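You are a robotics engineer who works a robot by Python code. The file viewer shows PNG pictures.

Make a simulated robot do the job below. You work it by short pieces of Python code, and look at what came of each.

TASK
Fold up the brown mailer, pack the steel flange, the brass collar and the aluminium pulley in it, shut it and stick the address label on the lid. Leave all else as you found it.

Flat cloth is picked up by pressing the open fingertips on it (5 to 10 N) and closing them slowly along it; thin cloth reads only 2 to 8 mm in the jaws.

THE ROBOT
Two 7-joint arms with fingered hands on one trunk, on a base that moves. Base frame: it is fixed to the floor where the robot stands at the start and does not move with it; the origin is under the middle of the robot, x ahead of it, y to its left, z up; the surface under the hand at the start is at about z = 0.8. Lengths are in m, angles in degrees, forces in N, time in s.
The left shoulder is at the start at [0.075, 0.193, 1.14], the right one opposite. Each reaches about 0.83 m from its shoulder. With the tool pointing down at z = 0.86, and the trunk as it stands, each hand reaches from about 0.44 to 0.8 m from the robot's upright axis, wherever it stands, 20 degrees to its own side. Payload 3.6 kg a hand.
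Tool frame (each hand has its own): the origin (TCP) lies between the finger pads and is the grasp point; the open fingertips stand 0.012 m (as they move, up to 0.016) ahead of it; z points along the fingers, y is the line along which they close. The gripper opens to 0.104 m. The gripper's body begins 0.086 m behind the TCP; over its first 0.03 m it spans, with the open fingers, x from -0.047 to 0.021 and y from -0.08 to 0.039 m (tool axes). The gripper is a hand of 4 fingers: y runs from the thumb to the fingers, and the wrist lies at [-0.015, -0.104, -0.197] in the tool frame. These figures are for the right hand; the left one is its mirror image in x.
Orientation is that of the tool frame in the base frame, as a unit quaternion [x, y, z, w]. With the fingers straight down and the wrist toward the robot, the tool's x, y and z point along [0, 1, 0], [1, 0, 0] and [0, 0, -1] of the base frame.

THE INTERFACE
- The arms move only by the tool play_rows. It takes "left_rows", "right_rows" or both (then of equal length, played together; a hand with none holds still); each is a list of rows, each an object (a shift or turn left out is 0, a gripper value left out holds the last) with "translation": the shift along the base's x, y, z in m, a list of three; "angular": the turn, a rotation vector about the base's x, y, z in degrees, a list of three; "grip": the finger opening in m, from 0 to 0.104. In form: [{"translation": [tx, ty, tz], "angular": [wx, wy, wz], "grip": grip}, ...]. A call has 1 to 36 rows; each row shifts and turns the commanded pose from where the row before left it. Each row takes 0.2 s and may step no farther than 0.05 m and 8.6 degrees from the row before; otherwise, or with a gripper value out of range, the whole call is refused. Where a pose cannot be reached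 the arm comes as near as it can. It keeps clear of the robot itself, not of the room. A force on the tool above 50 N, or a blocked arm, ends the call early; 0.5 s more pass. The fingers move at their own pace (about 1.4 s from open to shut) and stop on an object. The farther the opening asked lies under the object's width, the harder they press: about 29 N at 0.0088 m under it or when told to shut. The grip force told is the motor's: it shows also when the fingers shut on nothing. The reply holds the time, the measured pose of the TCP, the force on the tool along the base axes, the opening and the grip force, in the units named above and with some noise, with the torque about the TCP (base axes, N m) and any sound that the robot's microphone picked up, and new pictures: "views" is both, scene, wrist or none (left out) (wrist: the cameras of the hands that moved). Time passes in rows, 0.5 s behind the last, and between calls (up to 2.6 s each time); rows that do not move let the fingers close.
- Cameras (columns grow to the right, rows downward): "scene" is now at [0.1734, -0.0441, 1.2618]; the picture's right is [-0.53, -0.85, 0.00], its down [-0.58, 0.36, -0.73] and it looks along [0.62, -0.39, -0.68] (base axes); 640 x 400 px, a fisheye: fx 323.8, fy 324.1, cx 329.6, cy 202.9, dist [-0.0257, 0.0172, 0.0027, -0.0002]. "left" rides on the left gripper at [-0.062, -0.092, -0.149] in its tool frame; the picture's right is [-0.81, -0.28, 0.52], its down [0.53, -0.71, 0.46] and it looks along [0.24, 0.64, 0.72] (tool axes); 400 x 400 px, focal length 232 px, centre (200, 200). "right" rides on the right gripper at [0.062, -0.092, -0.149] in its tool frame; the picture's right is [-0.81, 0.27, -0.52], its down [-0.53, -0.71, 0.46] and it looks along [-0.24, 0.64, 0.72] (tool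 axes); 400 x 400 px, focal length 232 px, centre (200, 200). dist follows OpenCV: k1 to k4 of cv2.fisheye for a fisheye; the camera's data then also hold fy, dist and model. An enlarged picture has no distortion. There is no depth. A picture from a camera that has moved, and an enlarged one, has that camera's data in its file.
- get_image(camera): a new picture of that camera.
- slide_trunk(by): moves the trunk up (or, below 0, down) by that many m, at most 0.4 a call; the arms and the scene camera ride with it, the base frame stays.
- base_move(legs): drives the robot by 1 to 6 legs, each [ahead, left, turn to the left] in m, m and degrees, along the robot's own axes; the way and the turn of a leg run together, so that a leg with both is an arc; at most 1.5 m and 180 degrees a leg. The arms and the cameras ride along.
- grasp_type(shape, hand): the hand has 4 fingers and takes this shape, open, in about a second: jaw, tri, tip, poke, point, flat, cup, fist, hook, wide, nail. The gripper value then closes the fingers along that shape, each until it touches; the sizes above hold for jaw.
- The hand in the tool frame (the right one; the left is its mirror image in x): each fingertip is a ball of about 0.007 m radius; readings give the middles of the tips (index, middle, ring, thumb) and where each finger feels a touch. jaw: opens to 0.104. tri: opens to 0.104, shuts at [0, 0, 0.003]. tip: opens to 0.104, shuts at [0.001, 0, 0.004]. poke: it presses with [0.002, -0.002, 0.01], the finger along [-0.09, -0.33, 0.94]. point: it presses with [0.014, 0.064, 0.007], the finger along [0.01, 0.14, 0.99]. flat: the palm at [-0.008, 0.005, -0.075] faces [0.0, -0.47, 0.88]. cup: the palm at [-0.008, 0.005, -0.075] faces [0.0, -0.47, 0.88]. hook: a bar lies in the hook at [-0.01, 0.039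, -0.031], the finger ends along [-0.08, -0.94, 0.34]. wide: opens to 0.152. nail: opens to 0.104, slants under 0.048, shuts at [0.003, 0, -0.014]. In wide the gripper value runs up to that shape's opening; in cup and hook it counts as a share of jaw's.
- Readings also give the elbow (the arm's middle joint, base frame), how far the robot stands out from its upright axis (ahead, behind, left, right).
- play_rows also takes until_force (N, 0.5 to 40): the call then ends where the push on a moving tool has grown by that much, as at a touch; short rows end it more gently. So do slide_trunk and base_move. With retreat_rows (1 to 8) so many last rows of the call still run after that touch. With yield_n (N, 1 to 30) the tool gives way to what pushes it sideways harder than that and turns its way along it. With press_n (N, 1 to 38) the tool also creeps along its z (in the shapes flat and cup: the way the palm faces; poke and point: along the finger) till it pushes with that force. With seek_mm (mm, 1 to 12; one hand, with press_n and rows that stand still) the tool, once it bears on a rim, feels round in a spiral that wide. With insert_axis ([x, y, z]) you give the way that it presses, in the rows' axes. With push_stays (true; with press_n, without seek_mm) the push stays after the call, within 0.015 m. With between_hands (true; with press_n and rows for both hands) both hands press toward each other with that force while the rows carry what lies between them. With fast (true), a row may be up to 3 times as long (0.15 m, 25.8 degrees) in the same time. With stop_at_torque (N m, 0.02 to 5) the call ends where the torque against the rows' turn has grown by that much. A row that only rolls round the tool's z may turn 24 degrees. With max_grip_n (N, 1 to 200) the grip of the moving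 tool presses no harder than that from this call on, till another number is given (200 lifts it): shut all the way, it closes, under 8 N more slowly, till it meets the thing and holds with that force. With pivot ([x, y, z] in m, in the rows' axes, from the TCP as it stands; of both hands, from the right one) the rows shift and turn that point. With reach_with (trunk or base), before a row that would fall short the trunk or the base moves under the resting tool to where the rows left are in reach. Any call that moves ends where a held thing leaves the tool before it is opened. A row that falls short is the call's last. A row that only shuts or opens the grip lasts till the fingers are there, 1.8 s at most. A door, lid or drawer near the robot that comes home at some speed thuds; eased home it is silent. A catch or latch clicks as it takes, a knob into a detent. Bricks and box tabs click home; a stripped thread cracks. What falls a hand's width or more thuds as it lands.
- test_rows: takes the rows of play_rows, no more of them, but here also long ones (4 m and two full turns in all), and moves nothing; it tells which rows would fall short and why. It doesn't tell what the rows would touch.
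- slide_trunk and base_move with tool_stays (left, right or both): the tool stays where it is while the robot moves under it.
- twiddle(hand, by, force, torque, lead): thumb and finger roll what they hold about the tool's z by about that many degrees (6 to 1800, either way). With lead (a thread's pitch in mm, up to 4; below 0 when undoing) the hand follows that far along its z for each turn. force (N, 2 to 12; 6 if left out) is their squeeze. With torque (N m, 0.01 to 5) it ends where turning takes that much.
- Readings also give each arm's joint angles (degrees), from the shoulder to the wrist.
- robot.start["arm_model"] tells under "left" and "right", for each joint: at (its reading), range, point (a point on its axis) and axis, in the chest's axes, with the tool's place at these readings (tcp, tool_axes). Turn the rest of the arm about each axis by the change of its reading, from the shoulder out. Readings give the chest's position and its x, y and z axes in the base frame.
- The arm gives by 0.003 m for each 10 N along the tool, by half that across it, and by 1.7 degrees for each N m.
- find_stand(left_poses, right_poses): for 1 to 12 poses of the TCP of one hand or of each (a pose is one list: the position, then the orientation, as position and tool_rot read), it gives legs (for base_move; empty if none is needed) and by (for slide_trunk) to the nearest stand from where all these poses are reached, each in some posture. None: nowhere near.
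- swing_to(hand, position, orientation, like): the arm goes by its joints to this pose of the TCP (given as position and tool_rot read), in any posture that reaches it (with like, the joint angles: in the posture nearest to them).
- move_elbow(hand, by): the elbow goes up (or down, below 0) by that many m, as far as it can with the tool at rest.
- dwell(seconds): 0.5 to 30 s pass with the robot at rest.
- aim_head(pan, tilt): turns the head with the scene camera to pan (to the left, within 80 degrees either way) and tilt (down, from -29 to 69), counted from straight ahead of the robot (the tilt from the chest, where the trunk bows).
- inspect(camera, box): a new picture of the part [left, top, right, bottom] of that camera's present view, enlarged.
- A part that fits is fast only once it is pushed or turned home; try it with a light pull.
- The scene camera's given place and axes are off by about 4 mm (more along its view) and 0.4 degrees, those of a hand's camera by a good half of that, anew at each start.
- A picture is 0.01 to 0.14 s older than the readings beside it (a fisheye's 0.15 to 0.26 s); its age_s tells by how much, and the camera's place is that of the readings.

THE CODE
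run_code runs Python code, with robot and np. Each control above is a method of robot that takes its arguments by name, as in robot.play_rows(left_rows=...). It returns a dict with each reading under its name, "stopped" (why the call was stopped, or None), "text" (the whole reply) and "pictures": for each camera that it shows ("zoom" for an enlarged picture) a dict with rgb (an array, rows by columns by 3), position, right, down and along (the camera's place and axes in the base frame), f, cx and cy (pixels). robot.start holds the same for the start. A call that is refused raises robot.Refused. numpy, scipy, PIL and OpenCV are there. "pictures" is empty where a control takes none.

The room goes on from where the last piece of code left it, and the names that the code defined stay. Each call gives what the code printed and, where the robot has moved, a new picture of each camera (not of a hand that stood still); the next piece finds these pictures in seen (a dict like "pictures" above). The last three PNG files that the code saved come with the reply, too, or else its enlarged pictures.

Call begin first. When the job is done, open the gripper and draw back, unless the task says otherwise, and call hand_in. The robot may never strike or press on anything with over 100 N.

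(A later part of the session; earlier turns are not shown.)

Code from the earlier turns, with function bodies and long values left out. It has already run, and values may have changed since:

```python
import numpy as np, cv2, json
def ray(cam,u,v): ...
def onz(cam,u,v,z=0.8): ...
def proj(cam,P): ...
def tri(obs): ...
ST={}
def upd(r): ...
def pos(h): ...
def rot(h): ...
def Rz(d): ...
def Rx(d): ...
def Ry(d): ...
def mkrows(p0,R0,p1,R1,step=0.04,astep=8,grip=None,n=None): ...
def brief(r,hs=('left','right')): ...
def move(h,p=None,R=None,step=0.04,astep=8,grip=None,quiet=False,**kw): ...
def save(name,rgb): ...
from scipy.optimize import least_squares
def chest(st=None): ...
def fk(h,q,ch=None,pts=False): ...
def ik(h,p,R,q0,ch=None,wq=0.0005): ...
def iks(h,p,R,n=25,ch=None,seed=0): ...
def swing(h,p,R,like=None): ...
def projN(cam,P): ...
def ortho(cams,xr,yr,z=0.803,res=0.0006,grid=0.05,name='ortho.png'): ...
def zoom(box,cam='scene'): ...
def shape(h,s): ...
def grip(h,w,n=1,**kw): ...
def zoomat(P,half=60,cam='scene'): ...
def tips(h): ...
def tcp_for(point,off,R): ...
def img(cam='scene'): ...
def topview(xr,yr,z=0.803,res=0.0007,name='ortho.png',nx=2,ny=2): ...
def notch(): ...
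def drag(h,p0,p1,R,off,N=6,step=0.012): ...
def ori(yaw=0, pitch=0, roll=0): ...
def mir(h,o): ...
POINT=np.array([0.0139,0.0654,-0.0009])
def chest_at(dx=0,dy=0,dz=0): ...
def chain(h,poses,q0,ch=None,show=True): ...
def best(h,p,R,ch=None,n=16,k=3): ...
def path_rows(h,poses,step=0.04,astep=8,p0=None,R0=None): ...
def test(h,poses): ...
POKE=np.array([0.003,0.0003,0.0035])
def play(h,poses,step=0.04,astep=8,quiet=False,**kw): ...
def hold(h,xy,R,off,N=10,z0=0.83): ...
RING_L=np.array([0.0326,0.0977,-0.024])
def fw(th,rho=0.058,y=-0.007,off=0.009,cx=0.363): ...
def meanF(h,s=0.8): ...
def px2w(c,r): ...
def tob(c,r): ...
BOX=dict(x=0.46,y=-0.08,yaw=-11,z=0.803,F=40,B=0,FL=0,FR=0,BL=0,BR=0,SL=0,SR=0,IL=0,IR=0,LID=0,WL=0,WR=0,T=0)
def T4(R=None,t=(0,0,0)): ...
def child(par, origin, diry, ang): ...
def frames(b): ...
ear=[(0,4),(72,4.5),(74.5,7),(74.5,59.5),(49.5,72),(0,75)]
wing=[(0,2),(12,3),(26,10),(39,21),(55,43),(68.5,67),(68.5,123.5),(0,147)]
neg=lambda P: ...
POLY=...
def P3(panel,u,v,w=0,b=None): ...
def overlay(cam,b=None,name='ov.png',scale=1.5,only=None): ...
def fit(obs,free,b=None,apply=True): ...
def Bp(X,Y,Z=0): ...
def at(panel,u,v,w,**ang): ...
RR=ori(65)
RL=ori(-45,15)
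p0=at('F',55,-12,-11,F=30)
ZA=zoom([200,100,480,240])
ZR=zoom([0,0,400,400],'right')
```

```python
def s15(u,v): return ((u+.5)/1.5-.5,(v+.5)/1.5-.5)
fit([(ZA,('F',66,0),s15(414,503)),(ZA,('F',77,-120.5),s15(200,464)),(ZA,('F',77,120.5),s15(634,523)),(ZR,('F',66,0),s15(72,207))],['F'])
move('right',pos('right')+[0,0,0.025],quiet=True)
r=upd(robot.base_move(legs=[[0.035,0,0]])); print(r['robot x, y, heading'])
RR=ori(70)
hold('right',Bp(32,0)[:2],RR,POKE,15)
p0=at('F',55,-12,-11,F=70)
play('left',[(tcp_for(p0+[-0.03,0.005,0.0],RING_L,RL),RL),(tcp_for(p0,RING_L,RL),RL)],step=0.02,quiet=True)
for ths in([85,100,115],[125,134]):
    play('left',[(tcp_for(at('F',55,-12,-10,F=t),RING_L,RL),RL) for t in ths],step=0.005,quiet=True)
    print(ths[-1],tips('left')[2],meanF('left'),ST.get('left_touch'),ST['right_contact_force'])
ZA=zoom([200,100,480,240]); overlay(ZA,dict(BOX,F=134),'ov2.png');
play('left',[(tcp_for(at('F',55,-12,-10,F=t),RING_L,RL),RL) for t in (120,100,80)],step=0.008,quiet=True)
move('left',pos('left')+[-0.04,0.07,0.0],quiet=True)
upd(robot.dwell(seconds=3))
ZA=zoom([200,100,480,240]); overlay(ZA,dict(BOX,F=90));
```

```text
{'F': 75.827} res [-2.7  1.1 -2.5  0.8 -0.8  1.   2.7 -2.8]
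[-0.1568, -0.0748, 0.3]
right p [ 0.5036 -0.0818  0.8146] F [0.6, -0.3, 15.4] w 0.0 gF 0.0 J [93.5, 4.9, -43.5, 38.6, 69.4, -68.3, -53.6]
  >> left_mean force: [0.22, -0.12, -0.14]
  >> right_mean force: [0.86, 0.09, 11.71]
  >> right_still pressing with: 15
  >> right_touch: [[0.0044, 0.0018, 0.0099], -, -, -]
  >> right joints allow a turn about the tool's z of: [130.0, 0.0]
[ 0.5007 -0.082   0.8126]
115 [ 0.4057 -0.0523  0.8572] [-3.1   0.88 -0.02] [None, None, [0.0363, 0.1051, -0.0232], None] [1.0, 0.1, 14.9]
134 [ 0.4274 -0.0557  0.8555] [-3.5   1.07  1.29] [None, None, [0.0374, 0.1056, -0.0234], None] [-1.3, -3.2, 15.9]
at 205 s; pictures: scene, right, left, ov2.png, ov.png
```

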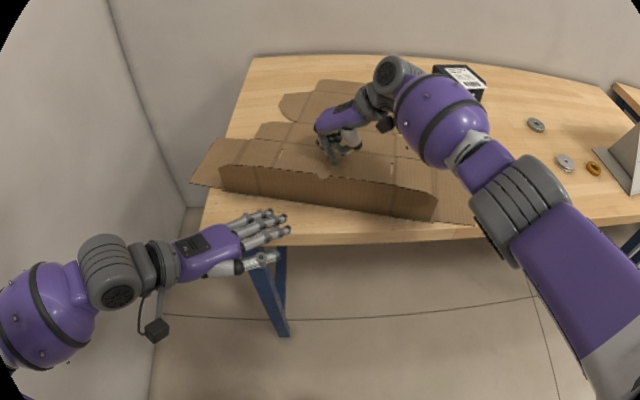

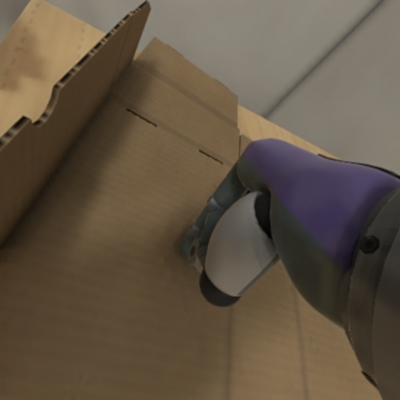

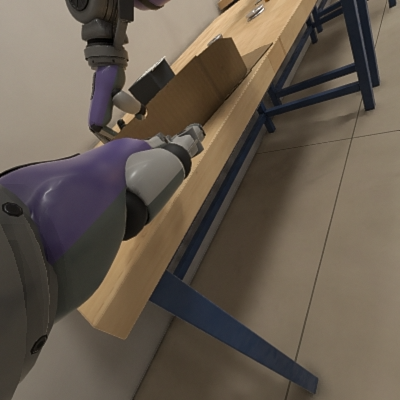

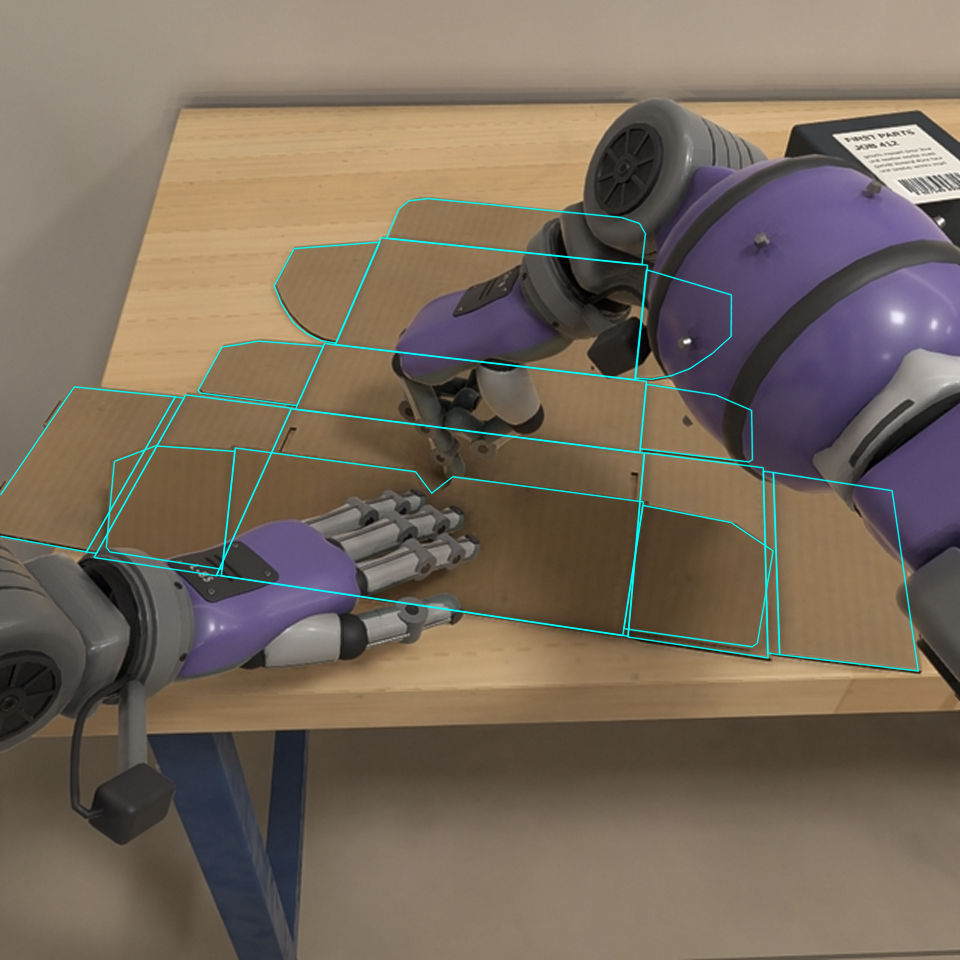

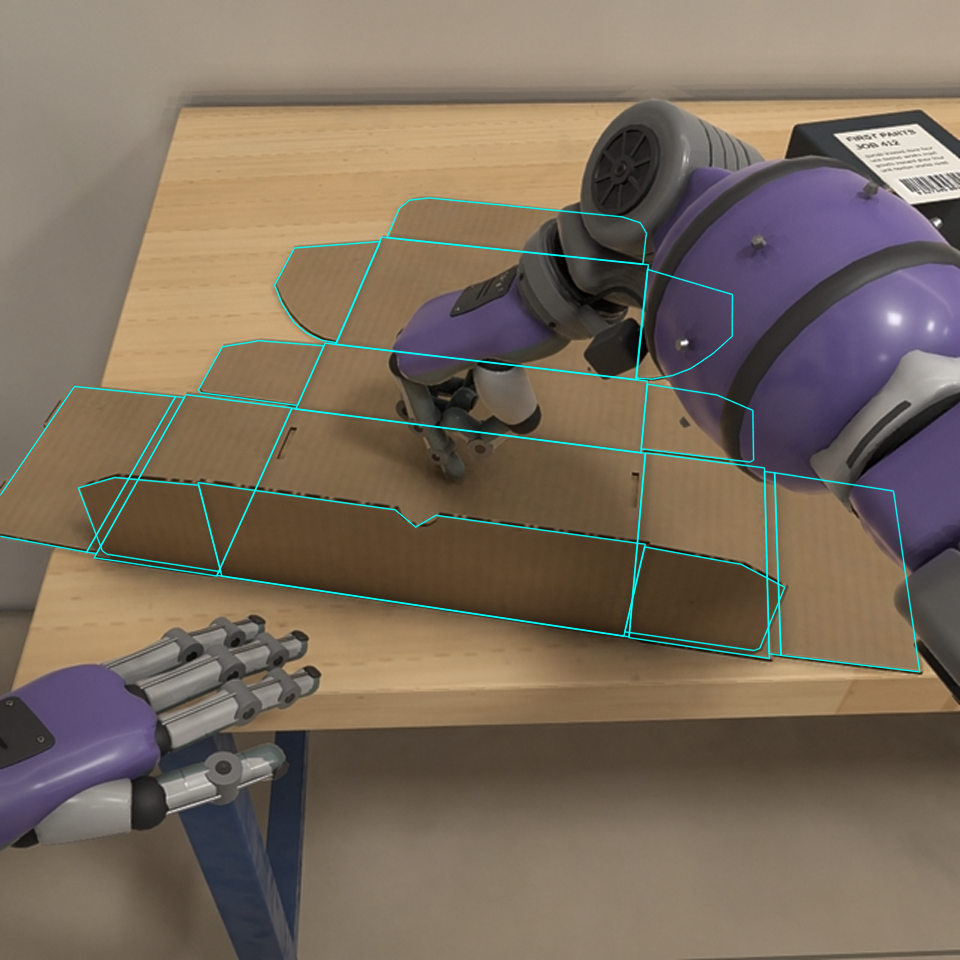

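```python
BOX['F']=90.5
move('left',pos('left')+[0.03,0.08,0.12],quiet=True)
move('right',pos('right')+[0,0,0.13],quiet=True)
def shape2(h,s,w=None,t=1.0):
    upd(robot.grasp_type(shape=s,hand=h)); upd(robot.dwell(seconds=t))
    if w is not None: grip(h,w)
    print(h,s,ST[h+'_grip_width'],ST[h+'_fingertips'])
shape2('right','jaw',0.05)
RG=ori(BOX['yaw'])
pg=P3('F',50,15,-1.5)
t=test('right',[(pg+[0,0,0.08],RG),(pg,RG),(pg+[0,0.06,0],ori(8))])
if 'every row' in t:
    play('right',[(pg+[0,0,0.08],RG),(pg,RG)],step=0.02)
    r=grip('right',0.0,2,max_grip_n=10); brief(r,['right'])
```

```text
right jaw 0.0492 [[0.006, 0.031, 0.0043], [-0.0105, 0.033, 0.0045], [-0.0271, 0.0333, -0.0004], [-0.0003, -0.032, 0.0037]]
every row is in reach
right fingertips at the last pose, as now bent (base frame): [[0.42, -0.007, 0.848], [0.423, -0.023, 0.848], [0.426, -0.039, 0.852], [0.358, -0.021, 0.849]]
right p [ 0.3899 -0.0774  0.8515] F [-0.6, -0.3, -0.5] w 0.0492 gF 0.0 J [80.2, 14.1, -58.6, 101.2, 15.9, -101.7, 68.4]
  >> right joints allow a turn about the tool's z of: [110.0, -160.0]
   err [ 0.0017 -0.0009 -0.0015] 0.4
right p [ 0.3899 -0.0773  0.8514] F [0.8, 0.6, -0.3] w 0.0 gF 10.2 J [80.1, 14.1, -58.6, 101.3, 15.8, -101.7, 68.3]
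  >> left_mean force: [0.02, -0.13, 0.03]
  >> right_mean force: [0.12, -0.14, 0.28]
  >> right_touch: [[0.0062, -0.0028, 0.0047], [-0.0107, -0.0023, 0.0058], [-0.0285, -0.0029, 0.0016], [0.0, -0.0065, 0.003]]
  >> right joints allow a turn about the tool's z of: [110.0, -160.0]
at 218 s; pictures: scene, right, left
```

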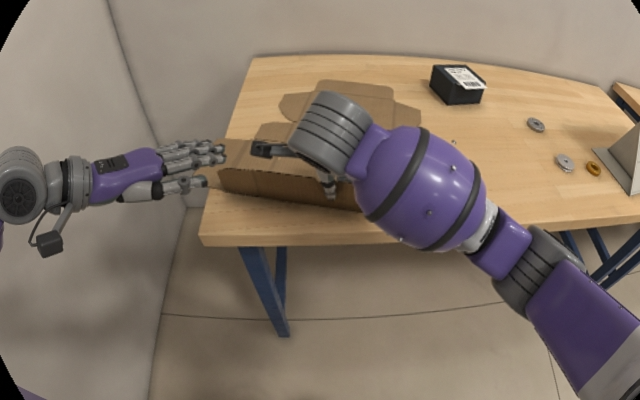

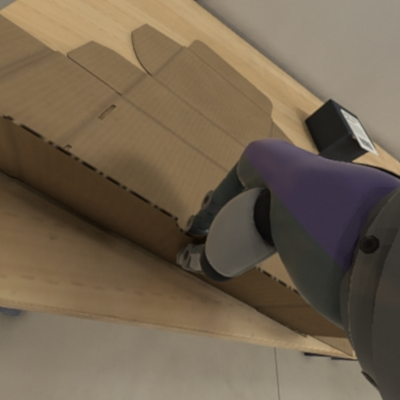

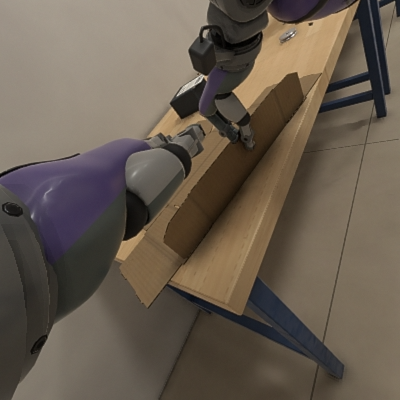

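```python
move('left',pos('left')+[0.06,0.07,0.03],quiet=True)
def carry(h,x,y,yaw,step=0.008,astep=2):
    dR=Rz(yaw-BOX['yaw']); c=np.array([BOX['x'],BOX['y'],0]); p=dR.apply(pos(h)-c)+[x,y,0]
    r=play(h,[(p,dR*rot(h))],step=step,astep=astep); BOX.update(x=x,y=y,yaw=yaw); return r
carry('right',0.465,0.005,8)
grip('right',0.04)
move('right',pos('right')+[0,0,0.07],quiet=True)
move('right',[0.42,-0.25,0.96],ori(50),quiet=True)
ZA=zoom([130,70,430,260]); overlay(ZA);
```

```text
right p [ 0.3881 -0.0217  0.8508] F [-0.2, -1.2, -0.1] w 0.0 gF 10.2 J [82.0, 11.0, -60.8, 98.0, 20.8, -91.4, 55.8]
  >> right_touch: [[0.0064, 0.0006, 0.0052], [-0.0087, -0.0062, 0.0028], -, [-0.0003, -0.0055, 0.0032]]
  >> right joints allow a turn about the tool's z of: [110.0, -130.0]
   err [-0.0012 -0.0002 -0.0009] 0.4
at 225 s; pictures: scene, right, left, ov.png
```

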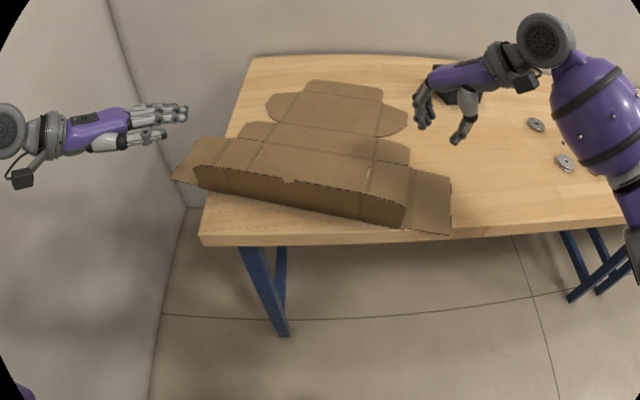

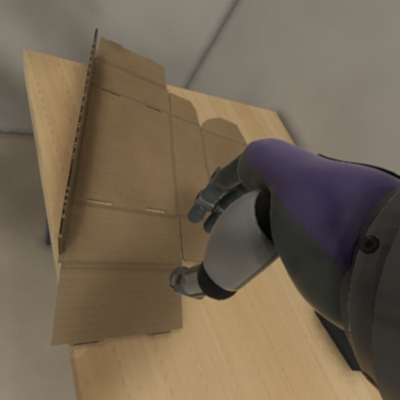

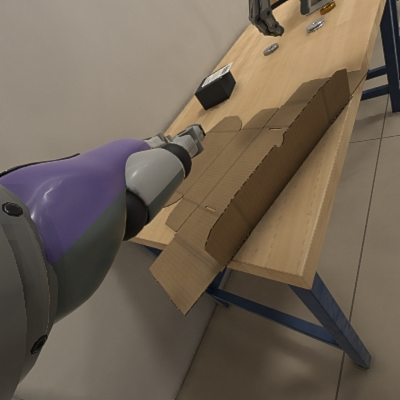

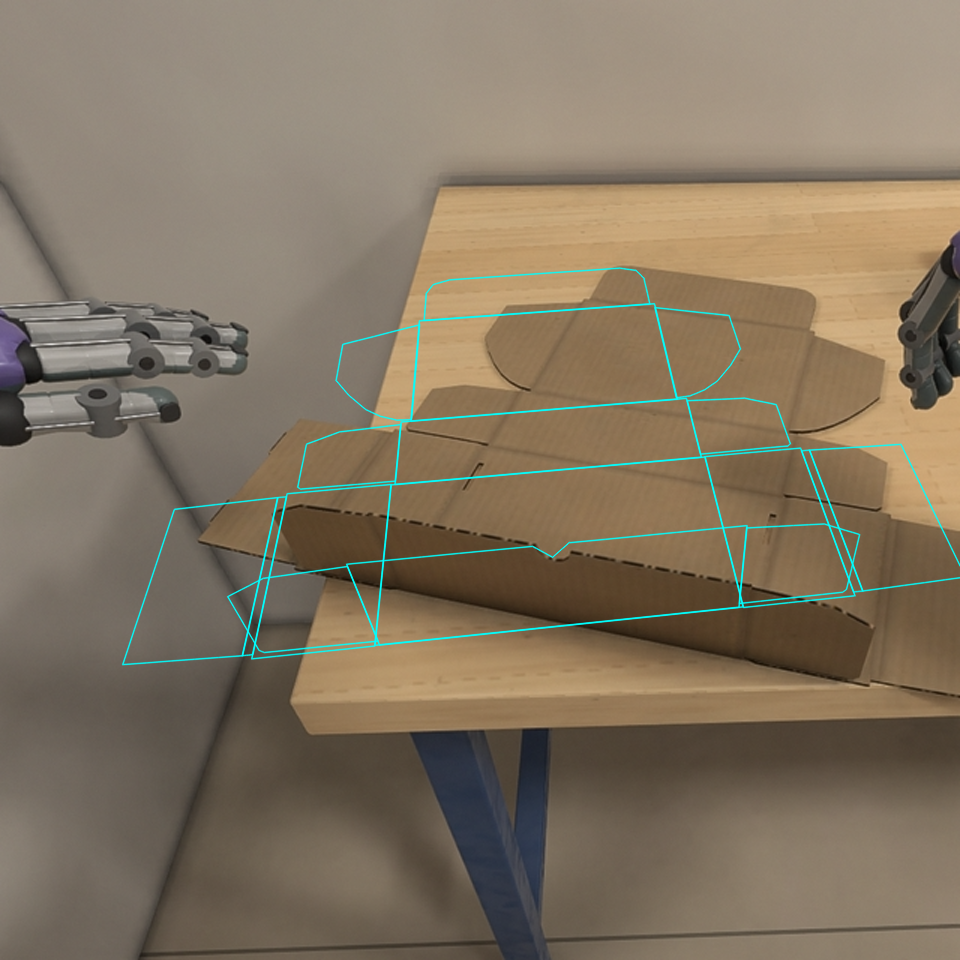

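```python
BOX.update(x=0.47,y=-0.04,yaw=-15)
fit([(ZA,('IL',75.5,73.5),s15(199,540)),(ZA,('IL',75.5,-73.5),s15(302,419)),(ZA,('LID',154,112.5),s15(592,299)),(ZA,('LID',154,-112.5),s15(812,331)),(ZA,('SR',78.5,80),s15(891,515)),(ZA,('SR',78.5,-80),s15(869,683)),(ZA,('F',66,0),s15(562,559))],['x','y','yaw','F'])
grip('right',0.104)
pg=P3('F',52,0,-1.5); y0=BOX['yaw']
ps=[(pg+[0,0,0.07],ori(y0+62)),(pg,ori(y0+62)),(pg+[0,0.0,0],ori(10+77))]
t=test('right',ps)
if 'every row' in t:
    play('right',ps[:2],step=0.02); play('right',ps[2:],astep=2.5)
    move('right',pos('right'),ori(75),quiet=True); move('right',pos('right')+[0,0,0.07],quiet=True)
    move('right',[0.42,-0.25,0.96],ori(50),quiet=True)
    dR=Rz(10-y0); c=dR.apply(np.array([BOX['x'],BOX['y'],0])-pg)+pg; BOX.update(x=c[0],y=c[1],yaw=10)
ZA=zoom([130,70,450,280]); overlay(ZA);
```

```text
{'x': 0.4663, 'y': -0.0297, 'yaw': -14.1223, 'F': 87.5865} res [ 1.6  0.7  1.2  0.4 -3.8  0.2  2.5  0.1  0.4 -0.4  0.9  0.4 -2.7 -1.2]
every row is in reach
right fingertips at the last pose, as now bent (base frame): [[0.385, 0.047, 0.852], [0.402, 0.048, 0.851], [0.418, 0.047, 0.855], [0.385, -0.071, 0.854]]
right p [ 0.3873 -0.0103  0.8572] F [-0.1, -0.1, -0.5] w 0.0979 gF 0.0 J [86.1, 17.1, -60.2, 93.5, 48.0, -71.9, 14.7]
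  >> right joints allow a turn about the tool's z of: [140.0, -90.0]
   err [ 0.0017 -0.0009  0.0023] 0.4
right p [ 0.3871 -0.0096  0.8533] F [0.4, -0.2, -0.2] w 0.1009 gF 0.0 J [90.5, 13.7, -58.3, 75.5, 77.7, -73.1, -38.0]
  >> right_touch: [[0.0151, 0.0477, -0.0208], -, -, [-0.0061, -0.0482, -0.0243]]
  >> right joints allow a turn about the tool's z of: [180.0, -50.0]
   err [ 0.0015 -0.0002 -0.0016] 0.3
at 242 s; pictures: scene, right, ov.png
```

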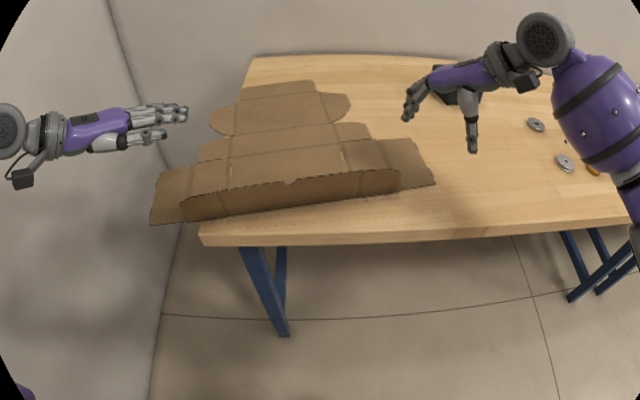

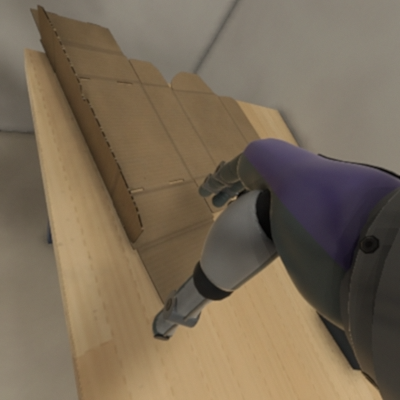

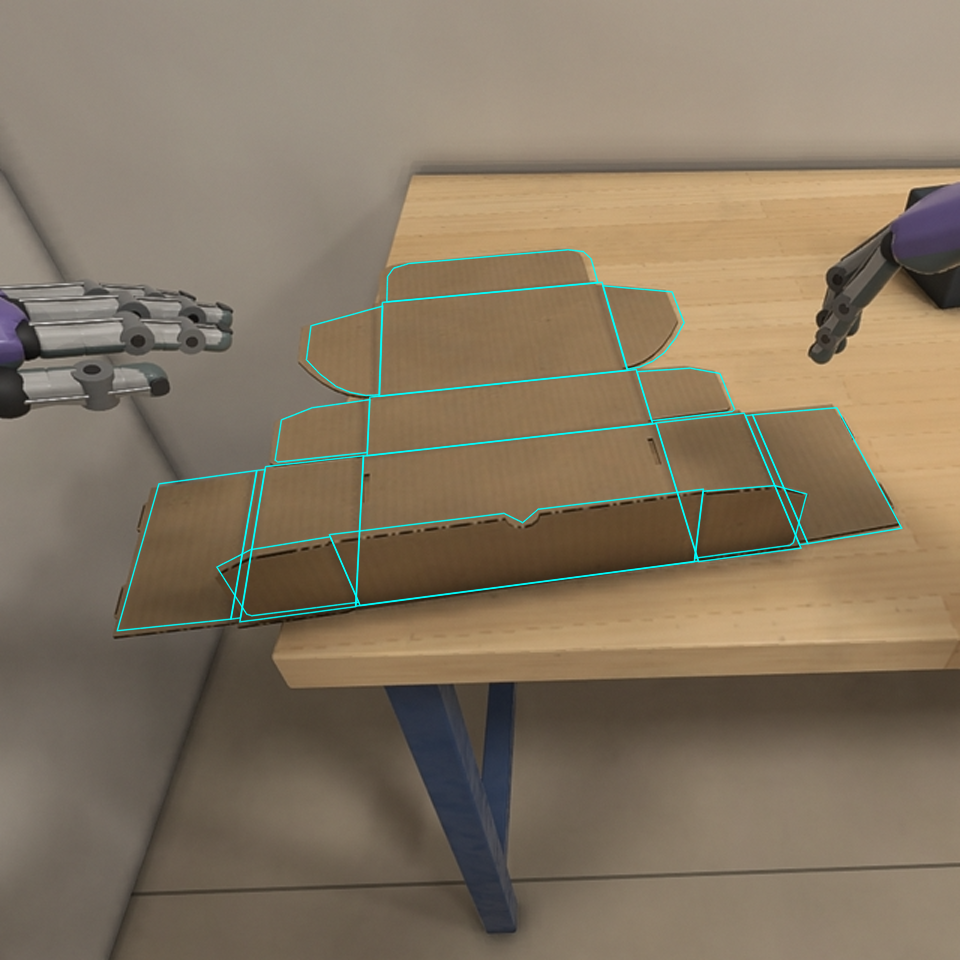

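```python
fit([(ZA,('IL',75.5,73.5),s15(114,636)),(ZA,('IL',75.5,-73.5),s15(154,486)),(ZA,('LID',154,112.5),s15(376,304)),(ZA,('LID',154,-112.5),s15(597,283)),(ZA,('IR',75.5,73.5),s15(833,405)),(ZA,('IR',75.5,-73.5),s15(899,524)),(ZA,('F',66,0),s15(521,525)),(ZA,('WL',68.5,-123.5),s15(304,327)),(ZA,('WR',68.5,123.5),s15(666,291))],['x','y','yaw','F'])
print('wing',P3('WL',68.5,-67),P3('WL',68.5,-123.5),'lid edge',P3('LID',70,112))
PL=mir('left',POINT)
def lidpose(th,u=140,Y=100,w=-10,slope=22,yawrel=-90,roll=0):
    b=dict(BOX,B=th); p=P3('B',u,Y,w,b=b); R=ori(BOX['yaw']+yawrel,65-slope,roll)
    return tcp_for(p,PL,R),R
for dx,dy in((0.13,0.0),(0.13,0.05)):
    ch=chest_at(dx,dy); print('---',dx,dy)
    ps=[lidpose(-9,160,160,yawrel=-80),lidpose(20,140,100,yawrel=-80),lidpose(60,140,100,yawrel=-85),lidpose(100,140,100,yawrel=-90,roll=0),lidpose(134,140,100,yawrel=-90,slope=35)]
    o=best('left',*ps[0],ch)
    if o: chain('left',ps,o[0][1],ch)
    R=ori(BOX['yaw']+65); best('right',tcp_for(Bp(-15,0,7),POKE,R),R,ch,k=2)
print(ST['stands out'],ST['left_joint angles'])
```

```text
{'x': 0.4667, 'y': 0.0066, 'yaw': 10.7287, 'F': 85.9925} res [ 0.1 -0.5 -0.1  0.9  0.1 -0.4 -0.6 -0.8 -0.5  0.2 -0.2  0.6  0.4 -0.1  0.5  0.3  0.2 -0.1]
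wing [0.6542 0.2259 0.803 ] [0.7097 0.2364 0.803 ] lid edge [0.6699 0.1591 0.803 ]
--- 0.13 0.0
left no ik
right 46 [ 92.  23. -77.  95.  69. -57.  -8.] elbow [ 0.32 -0.36  1.01]
right 42 [ 82.  19. -63.  95.  62. -67. -13.] elbow [ 0.3  -0.35  0.96]
--- 0.13 0.05
left no ik
right 44 [ 80.  27. -61. 100.  66. -67. -17.] elbow [ 0.28 -0.34  0.97]
right 42 [ 74.  23. -52. 100.  62. -73. -20.] elbow [ 0.27 -0.32  0.94]
[0.648, 0.266, 0.565, 0.479] [52.9, 77.2, -18.1, 110.6, 101.8, -51.3, -26.5]
at 242 s; pictures: none, as the robot has not moved
```

```python
def lidpath():
    return [lidpose(-9,160,215,yawrel=-55),lidpose(-9,160,160,yawrel=-55),lidpose(12,155,160,yawrel=-55),lidpose(25,145,105,yawrel=-62),lidpose(60,140,100,yawrel=-82),lidpose(100,140,100,yawrel=-88),lidpose(134,140,100,yawrel=-85,slope=35)]
for dx,dy,dz in((0.15,0.05,0),(0.15,0.05,-0.08),(0.17,0.08,-0.05)):
    ch=chest_at(dx,dy,dz); print('---',dx,dy,dz)
    ps=lidpath()
    o=best('left',*ps[0],ch,k=2)
    if o: chain('left',ps,o[0][1],ch)
    R=ori(BOX['yaw']+65); best('right',tcp_for(Bp(-15,0,7),POKE,R),R,ch,k=1)
def P7(p,R): return [float(x) for x in p]+R.as_quat().tolist()
print(robot.find_stand(left_poses=[P7(*x) for x in lidpath()],right_poses=[P7(tcp_for(Bp(-15,0,7),POKE,R),R)])['text'])
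```

```text
--- 0.15 0.05 0
left no ik
right 39 [ 113.   32. -105.  105.   80.  -36.   -1.] elbow [ 0.35 -0.36  1.1 ]
--- 0.15 0.05 -0.08
left 38 [ 71.  43. -37.  40. -34.  58.  76.] elbow [0.24 0.37 0.89]
left 38 [ 73.  45. -45.  40. -26.  57.  74.] elbow [0.24 0.37 0.9 ]
0 [ 71.  43. -37.  40. -34.  58.  76.] e 0.0000 0.0 mg 38 elbow [0.24 0.37 0.89] wrist [0.49 0.46 0.8 ]
1 [ 68.  42. -38.  52. -36.  48.  80.] e 0.0000 0.0 mg 50 elbow [0.23 0.36 0.88] wrist [0.5  0.41 0.8 ]
2 [ 68.  50. -39.  64. -37.  42.  90.] e 0.0000 0.0 mg 62 elbow [0.22 0.39 0.91] wrist [0.5  0.41 0.85]
3 [ 74.  49. -44.  69. -40.  43.  96.] e 0.0000 0.0 mg 67 elbow [0.23 0.39 0.91] wrist [0.52 0.37 0.88]
4 [ 85.  49. -47.  63. -39.  67.  97.] e 0.0000 0.0 mg 48 elbow [0.26 0.39 0.95] wrist [0.55 0.39 0.95]
5 [ 78.  62. -47.  87. -32.  61.  99.] e 0.0000 0.0 mg 54 elbow [0.2  0.43 0.96] wrist [0.48 0.38 0.97]
6 [ 67.  77. -42. 112. -42.  49. 111.] e 0.0000 0.0 mg 32 elbow [0.14 0.47 1.  ] wrist [0.4  0.35 1.  ]
right 35 [ 85.  28. -56. 109.  69. -76.  -8.] elbow [ 0.32 -0.34  0.91]
--- 0.17 0.08 -0.05
left 48 [ 64.  46. -42.  50. -25.  50.  71.] elbow [0.23 0.41 0.91]
left 48 [ 63.  44. -37.  50. -30.  51.  73.] elbow [0.23 0.4  0.91]
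0 [ 64.  46. -42.  50. -25.  50.  71.] e 0.0000 0.0 mg 48 elbow [0.23 0.41 0.91] wrist [0.49 0.46 0.8 ]
1 [ 63.  44. -43.  58. -27.  41.  73.] e 0.0000 0.0 mg 56 elbow [0.23 0.4  0.9 ] wrist [0.5  0.41 0.8 ]
2 [ 66.  52. -48.  71. -25.  34.  81.] e 0.0000 0.0 mg 69 elbow [0.22 0.43 0.93] wrist [0.5  0.41 0.85]
3 [ 72.  51. -52.  76. -31.  34.  88.] e 0.0000 0.0 mg 68 elbow [0.24 0.42 0.94] wrist [0.52 0.37 0.88]
4 [ 82.  52. -53.  72. -33.  58.  93.] e 0.0000 0.0 mg 57 elbow [0.26 0.43 0.97] wrist [0.55 0.39 0.95]
5 [ 75.  64. -51.  94. -29.  54.  95.] e 0.0000 0.0 mg 50 elbow [0.21 0.47 0.99] wrist [0.48 0.38 0.97]
6 [ 72.  78. -55. 118. -42.  39. 109.] e 0.0000 0.0 mg 26 elbow [0.15 0.5  1.04] wrist [0.4  0.35 1.  ]
right 29 [103.  41. -84. 115.  77. -53.  -3.] elbow [ 0.33 -0.37  1.02]
legs: [[0.15, 0.15, 0.0]]
by: -0.2
at 242 s; pictures: scene
```

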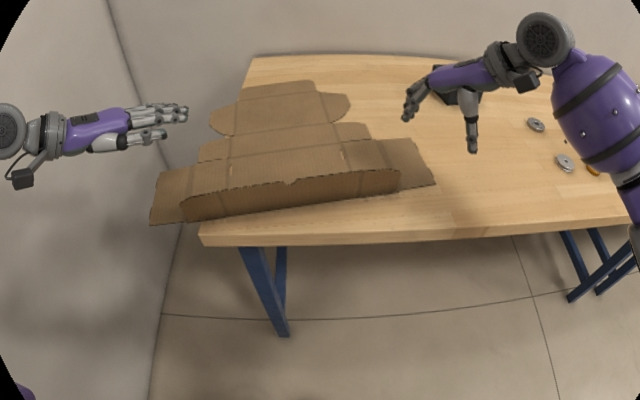

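```python
move('right',pos('right')+[-0.02,0,0.06],quiet=True)
r=upd(robot.base_move(legs=[[0.165,0.08,0]])); print(r['robot x, y, heading'],r['stopped'])
r=upd(robot.slide_trunk(by=-0.06)); brief(r); print(ST['chest position'],ST['chest axes'],ST['stands out'])
shape2('right','poke'); shape2('left','point')
RR=ori(BOX['yaw']+68)
move('right',tcp_for(Bp(-15,0,130),POKE,RR),RR)
t=test('left',[(lidpath()[0][0]+[0,0.03,0.1],lidpath()[0][1])]+lidpath())
```

```text
[0.0064, 0.0035, 0.8] None
left p [0.5017 0.2959 0.8961] F [-0.4, -0.3, -0.5] w 0.0 gF 0.1 J [45.6, 71.1, -3.3, 112.4, 96.6, -57.8, -25.1]
right p [ 0.5627 -0.1629  0.9604] F [0.2, -0.5, 0.1] w 0.1014 gF 0.0 J [93.3, 42.1, -31.2, 100.9, 76.4, -92.1, -7.4]
[0.0748, 0.0057, 1.0957] [[0.8341, 0.0078, -0.5516], [-0.0094, 1.0, 0.0], [0.5516, 0.0051, 0.8341]] [0.628, 0.281, 0.56, 0.469]
right poke 0.0001 [[0.0018, 0.0008, 0.0033], [-0.0091, -0.004, -0.0465], [-0.0246, -0.0074, -0.0552], [0.0061, -0.0026, -0.0412]]
left point 0.096 [[-0.0142, 0.0627, 0.0005], [0.0098, -0.0075, -0.0575], [0.0258, -0.0099, -0.0634], [-0.0171, 0.0306, -0.0263]]
right p [0.454  0.0005 0.938 ] F [-1.1, 0.5, -0.1] w 0.0001 gF 0.0 J [92.4, 26.9, -41.1, 116.0, 78.8, -93.4, -5.3]
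  >> right joints allow a turn about the tool's z of: [200.0, -170.0]
   err [-0.0009 -0.0025  0.0015] 0.3
every row is in reach
left fingertips at the last pose, as now bent (base frame): [[0.437, 0.103, 0.91], [0.436, 0.195, 0.924], [0.449, 0.204, 0.928], [0.422, 0.141, 0.917]]
at 252 s; pictures: scene, right, left
```

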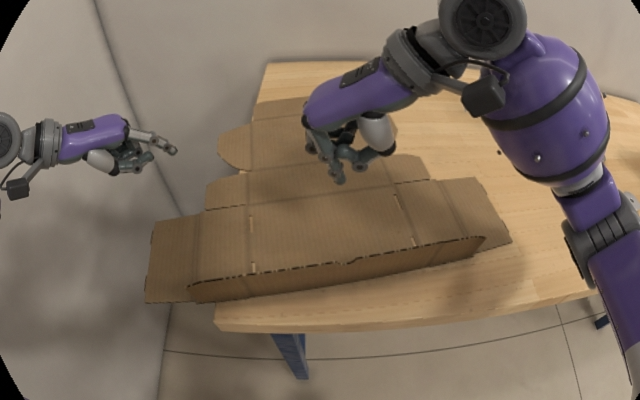

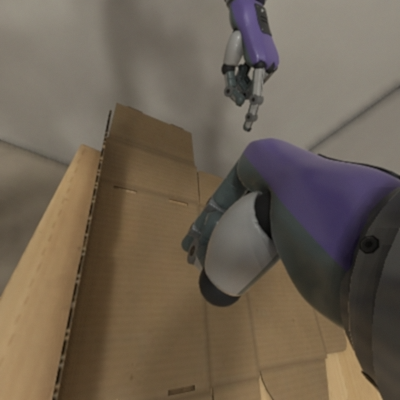

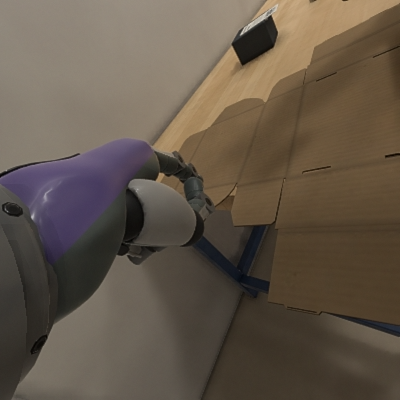

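```python
hold('right',Bp(-15,0)[:2],RR,POKE,18)
PL=np.array([-0.0142,0.0627,0.0005])
lp=lidpath()
play('left',[(lp[0][0]+[0,0.03,0.1],lp[0][1]),lp[0]],step=0.025); print(tips('left')[0])
play('left',[lp[1]],step=0.012,quiet=True); print(tips('left')[0],meanF('left'))
play('left',[lp[2]],step=0.006,quiet=True); print(tips('left')[0],meanF('left'),ST.get('left_touch'))
ZA=zoom([130,60,450,300]); overlay(ZA,dict(BOX,B=12));
```

```text
right p [0.4555 0.007  0.8135] F [1.2, 2.4, 18.2] w 0.0001 gF 0.1 J [77.0, 29.9, -46.8, 114.1, 67.8, -80.3, -16.1]
  >> left_mean force: [0.03, 0.08, 0.03]
  >> right_mean force: [2.05, 1.48, 14.73]
  >> right_still pressing with: 18
  >> right_touch: [[0.0051, 0.001, 0.0098], -, -, -]
  >> right joints allow a turn about the tool's z of: [80.0, -170.0]
[0.4523 0.0069 0.8116]
left p [0.6362 0.3025 0.7275] F [-0.7, 0.3, -0.4] w 0.096 gF 0.0 J [59.6, 31.1, -1.0, 53.1, 110.8, -61.6, -92.3]
  >> right_still pressing with: 18
  >> right_touch: [[0.0052, 0.0025, 0.01], -, -, -]
  >> left joints allow a turn about the tool's z of: [30.0, -40.0]
   err [ 0.0008 -0.0017  0.0018] 0.3
[0.6593 0.2603 0.7702]
[0.668  0.2089 0.7654] [-0.01 -0.01 -0.09]
[0.6659 0.2081 0.8242] [-0.13  0.54 -1.73] [[-0.0153, 0.0623, -0.0325], None, None, None]
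at 266 s; pictures: scene, right, left, ov.png
```

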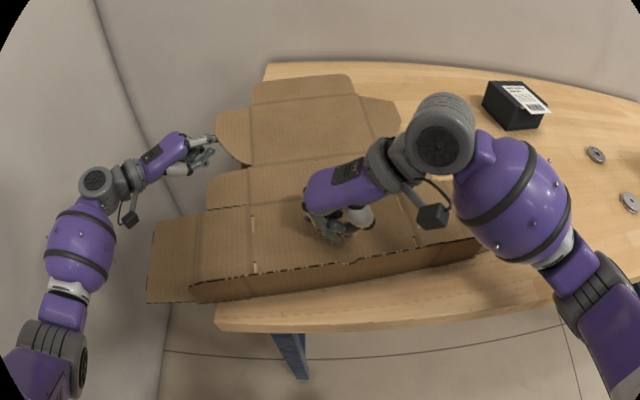

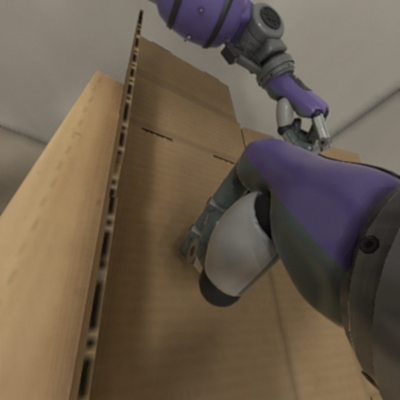

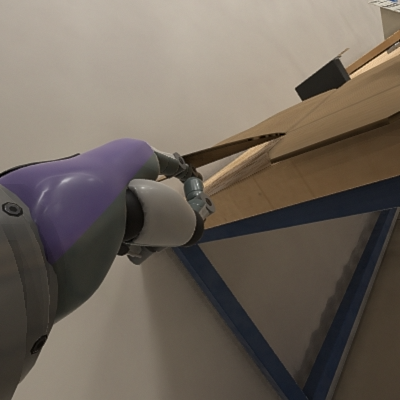

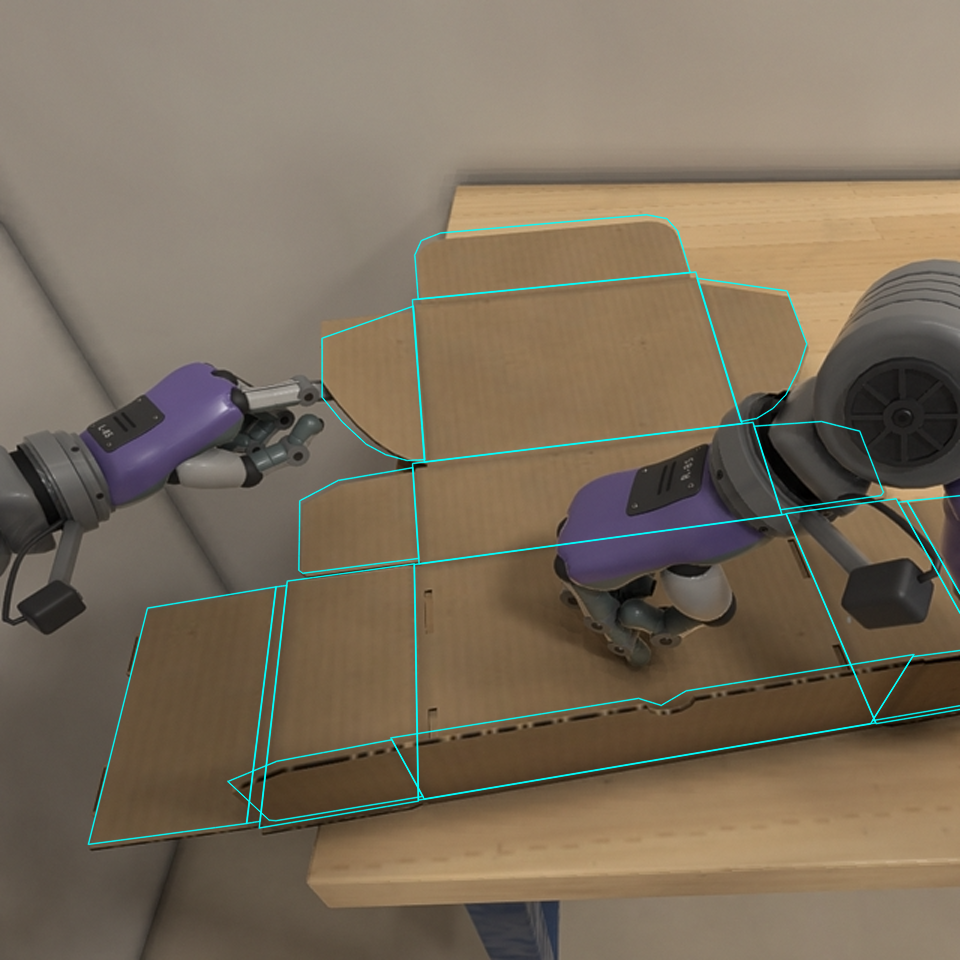

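```python
def ya(th): return float(np.interp(th,[12,25,60,100,134],[-55,-62,-82,-88,-85]))
play('left',[lidpose(20,150,140,yawrel=-58),lidpose(27,145,100,yawrel=-63)],step=0.008,quiet=True); print(tips('left')[0],meanF('left'),ST.get('left_touch'))
for ths in([37,48,60],[70,80],[90,100]):
    play('left',[lidpose(t,135,95,yawrel=ya(t)) for t in ths],step=0.008,quiet=True); print(ths[-1],tips('left')[0],meanF('left'),ST.get('left_touch'),ST['right_contact_force'],ST['left_joint angles'])
ZA=zoom([110,10,470,320]); overlay(ZA,dict(BOX,B=100));
```

```text
[0.6575 0.1467 0.8595] [-0.08  0.5   0.06] [[-0.0192, 0.0677, 0.0056], None, None, None]
60 [0.6013 0.1308 0.9151] [ 0.06  0.14 -0.06] [[-0.0192, 0.0677, 0.0056], None, None, None] [-0.5, -3.3, 17.1] [69.6, 34.5, -13.7, 74.1, 112.1, -73.8, -70.6]
80 [0.5612 0.1195 0.9344] [-0.23 -0.43 -0.13] [[-0.0192, 0.0677, 0.0056], None, None, None] [2.5, 3.9, 15.6] [65.2, 37.6, -12.1, 85.2, 113.3, -73.7, -65.0]
100 [0.5137 0.1142 0.938 ] [-0.03 -0.28 -0.08] [[-0.0192, 0.0677, 0.0056], None, None, None] [0.7, 3.9, 19.8] [57.4, 41.0, -9.1, 95.6, 116.0, -72.3, -63.2]
at 279 s; pictures: scene, left, ov.png
```

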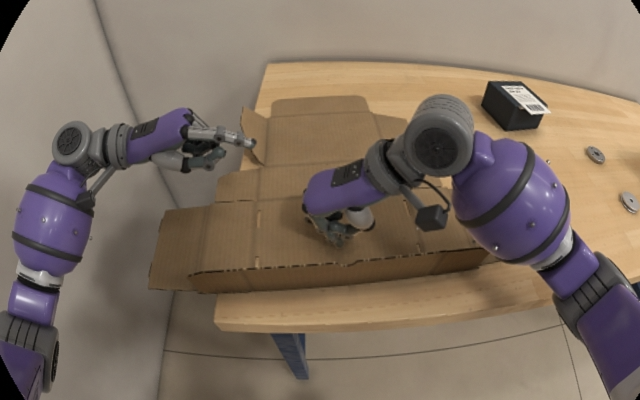

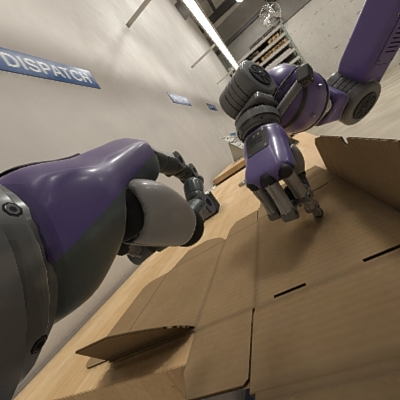

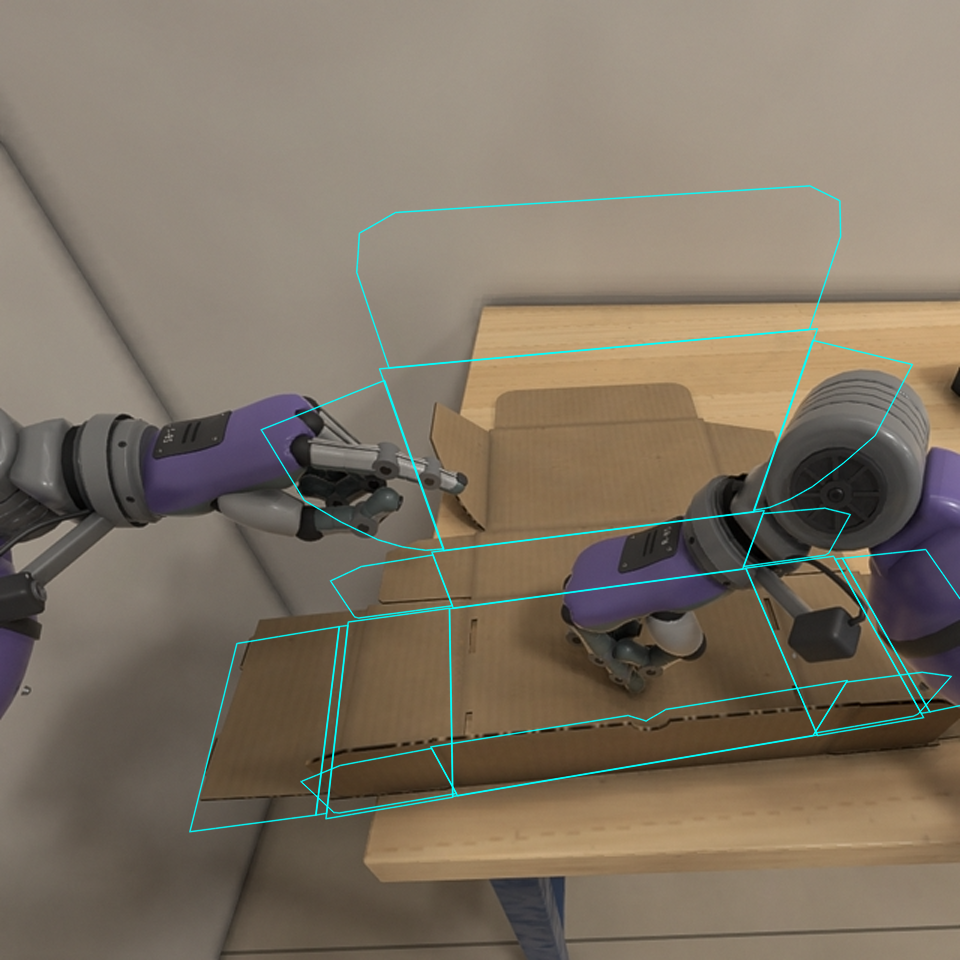

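```python
BOX.update(WL=55,yaw=5)
fit([(ZA,('IL',75.5,73.5),s15(201,798)),(ZA,('IL',75.5,-73.5),s15(259,620)),(ZA,('LID',154,112.5),s15(490,429)),(ZA,('LID',154,-112.5),s15(704,421)),(ZA,('F',66,0),s15(667,727)),(ZA,('WL',68.5,-123.5),s15(435,403)),(ZA,('FL',74.5,59.5),s15(308,764)),(ZA,('BL',74.5,-7),s15(381,596))],['x','y','yaw','F','WL'])
move('left',pos('left')+[0,0.12,0.03],quiet=True)
move('right',pos('right')+[0,0,0.13],quiet=True)
def turnbox(yaw1,shift=(0,0)):
    shape2('right','jaw',0.104)
    pg=P3('F',52,0,-1.5); y0=BOX['yaw']; rel=62
    ps=[(pg+[0,0,0.07],ori(y0+rel)),(pg,ori(y0+rel)),(pg+[shift[0],shift[1],0],ori(yaw1+77))]
    t=test('right',ps)
    if 'every row' in t:
        play('right',ps[:2],step=0.02,quiet=True); play('right',ps[2:],astep=2.5)
        move('right',pos('right'),ori(yaw1+65),quiet=True); move('right',pos('right')+[0,0,0.07],quiet=True)
        dR=Rz(yaw1-y0); c=dR.apply(np.array([BOX['x'],BOX['y'],0])-pg)+pg; BOX.update(x=c[0]+shift[0],y=c[1]+shift[1],yaw=yaw1)
turnbox(18)
move('right',[0.5,-0.2,0.97],ori(60),quiet=True)
ZA=zoom([110,40,490,340]); overlay(ZA);
```

```text
{'x': 0.4666, 'y': -0.0043, 'yaw': 6.4271, 'F': 82.5983, 'WL': 50.8502} res [ 3.8  1.3  3.3  0.6  0.1  0.4 -1.1 -2.9 -8.2  1.   0.3  0.3  2.5  0.6  0.2  2.3]
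right jaw 0.1019 [[0.0053, 0.0591, 0.0028], [-0.0106, 0.0595, 0.0048], [-0.0274, 0.0603, -0.0001], [0.0005, -0.0598, 0.0017]]
every row is in reach
right fingertips at the last pose, as now bent (base frame): [[0.369, 0.044, 0.852], [0.386, 0.045, 0.851], [0.403, 0.048, 0.855], [0.385, -0.074, 0.853]]
right p [ 0.3797 -0.0148  0.8554] F [0.5, 0.7, 0.0] w 0.0958 gF 0.0 J [78.8, 35.3, -45.0, 127.3, 81.0, -86.6, -19.5]
  >> right_touch: [[0.0137, 0.0462, -0.0161], -, -, [-0.0074, -0.0506, -0.0241]]
  >> right joints allow a turn about the tool's z of: [50.0, -180.0]
   err [ 0.0003 -0.0007  0.001 ] 0.3
at 293 s; pictures: scene, right, left, ov.png
```

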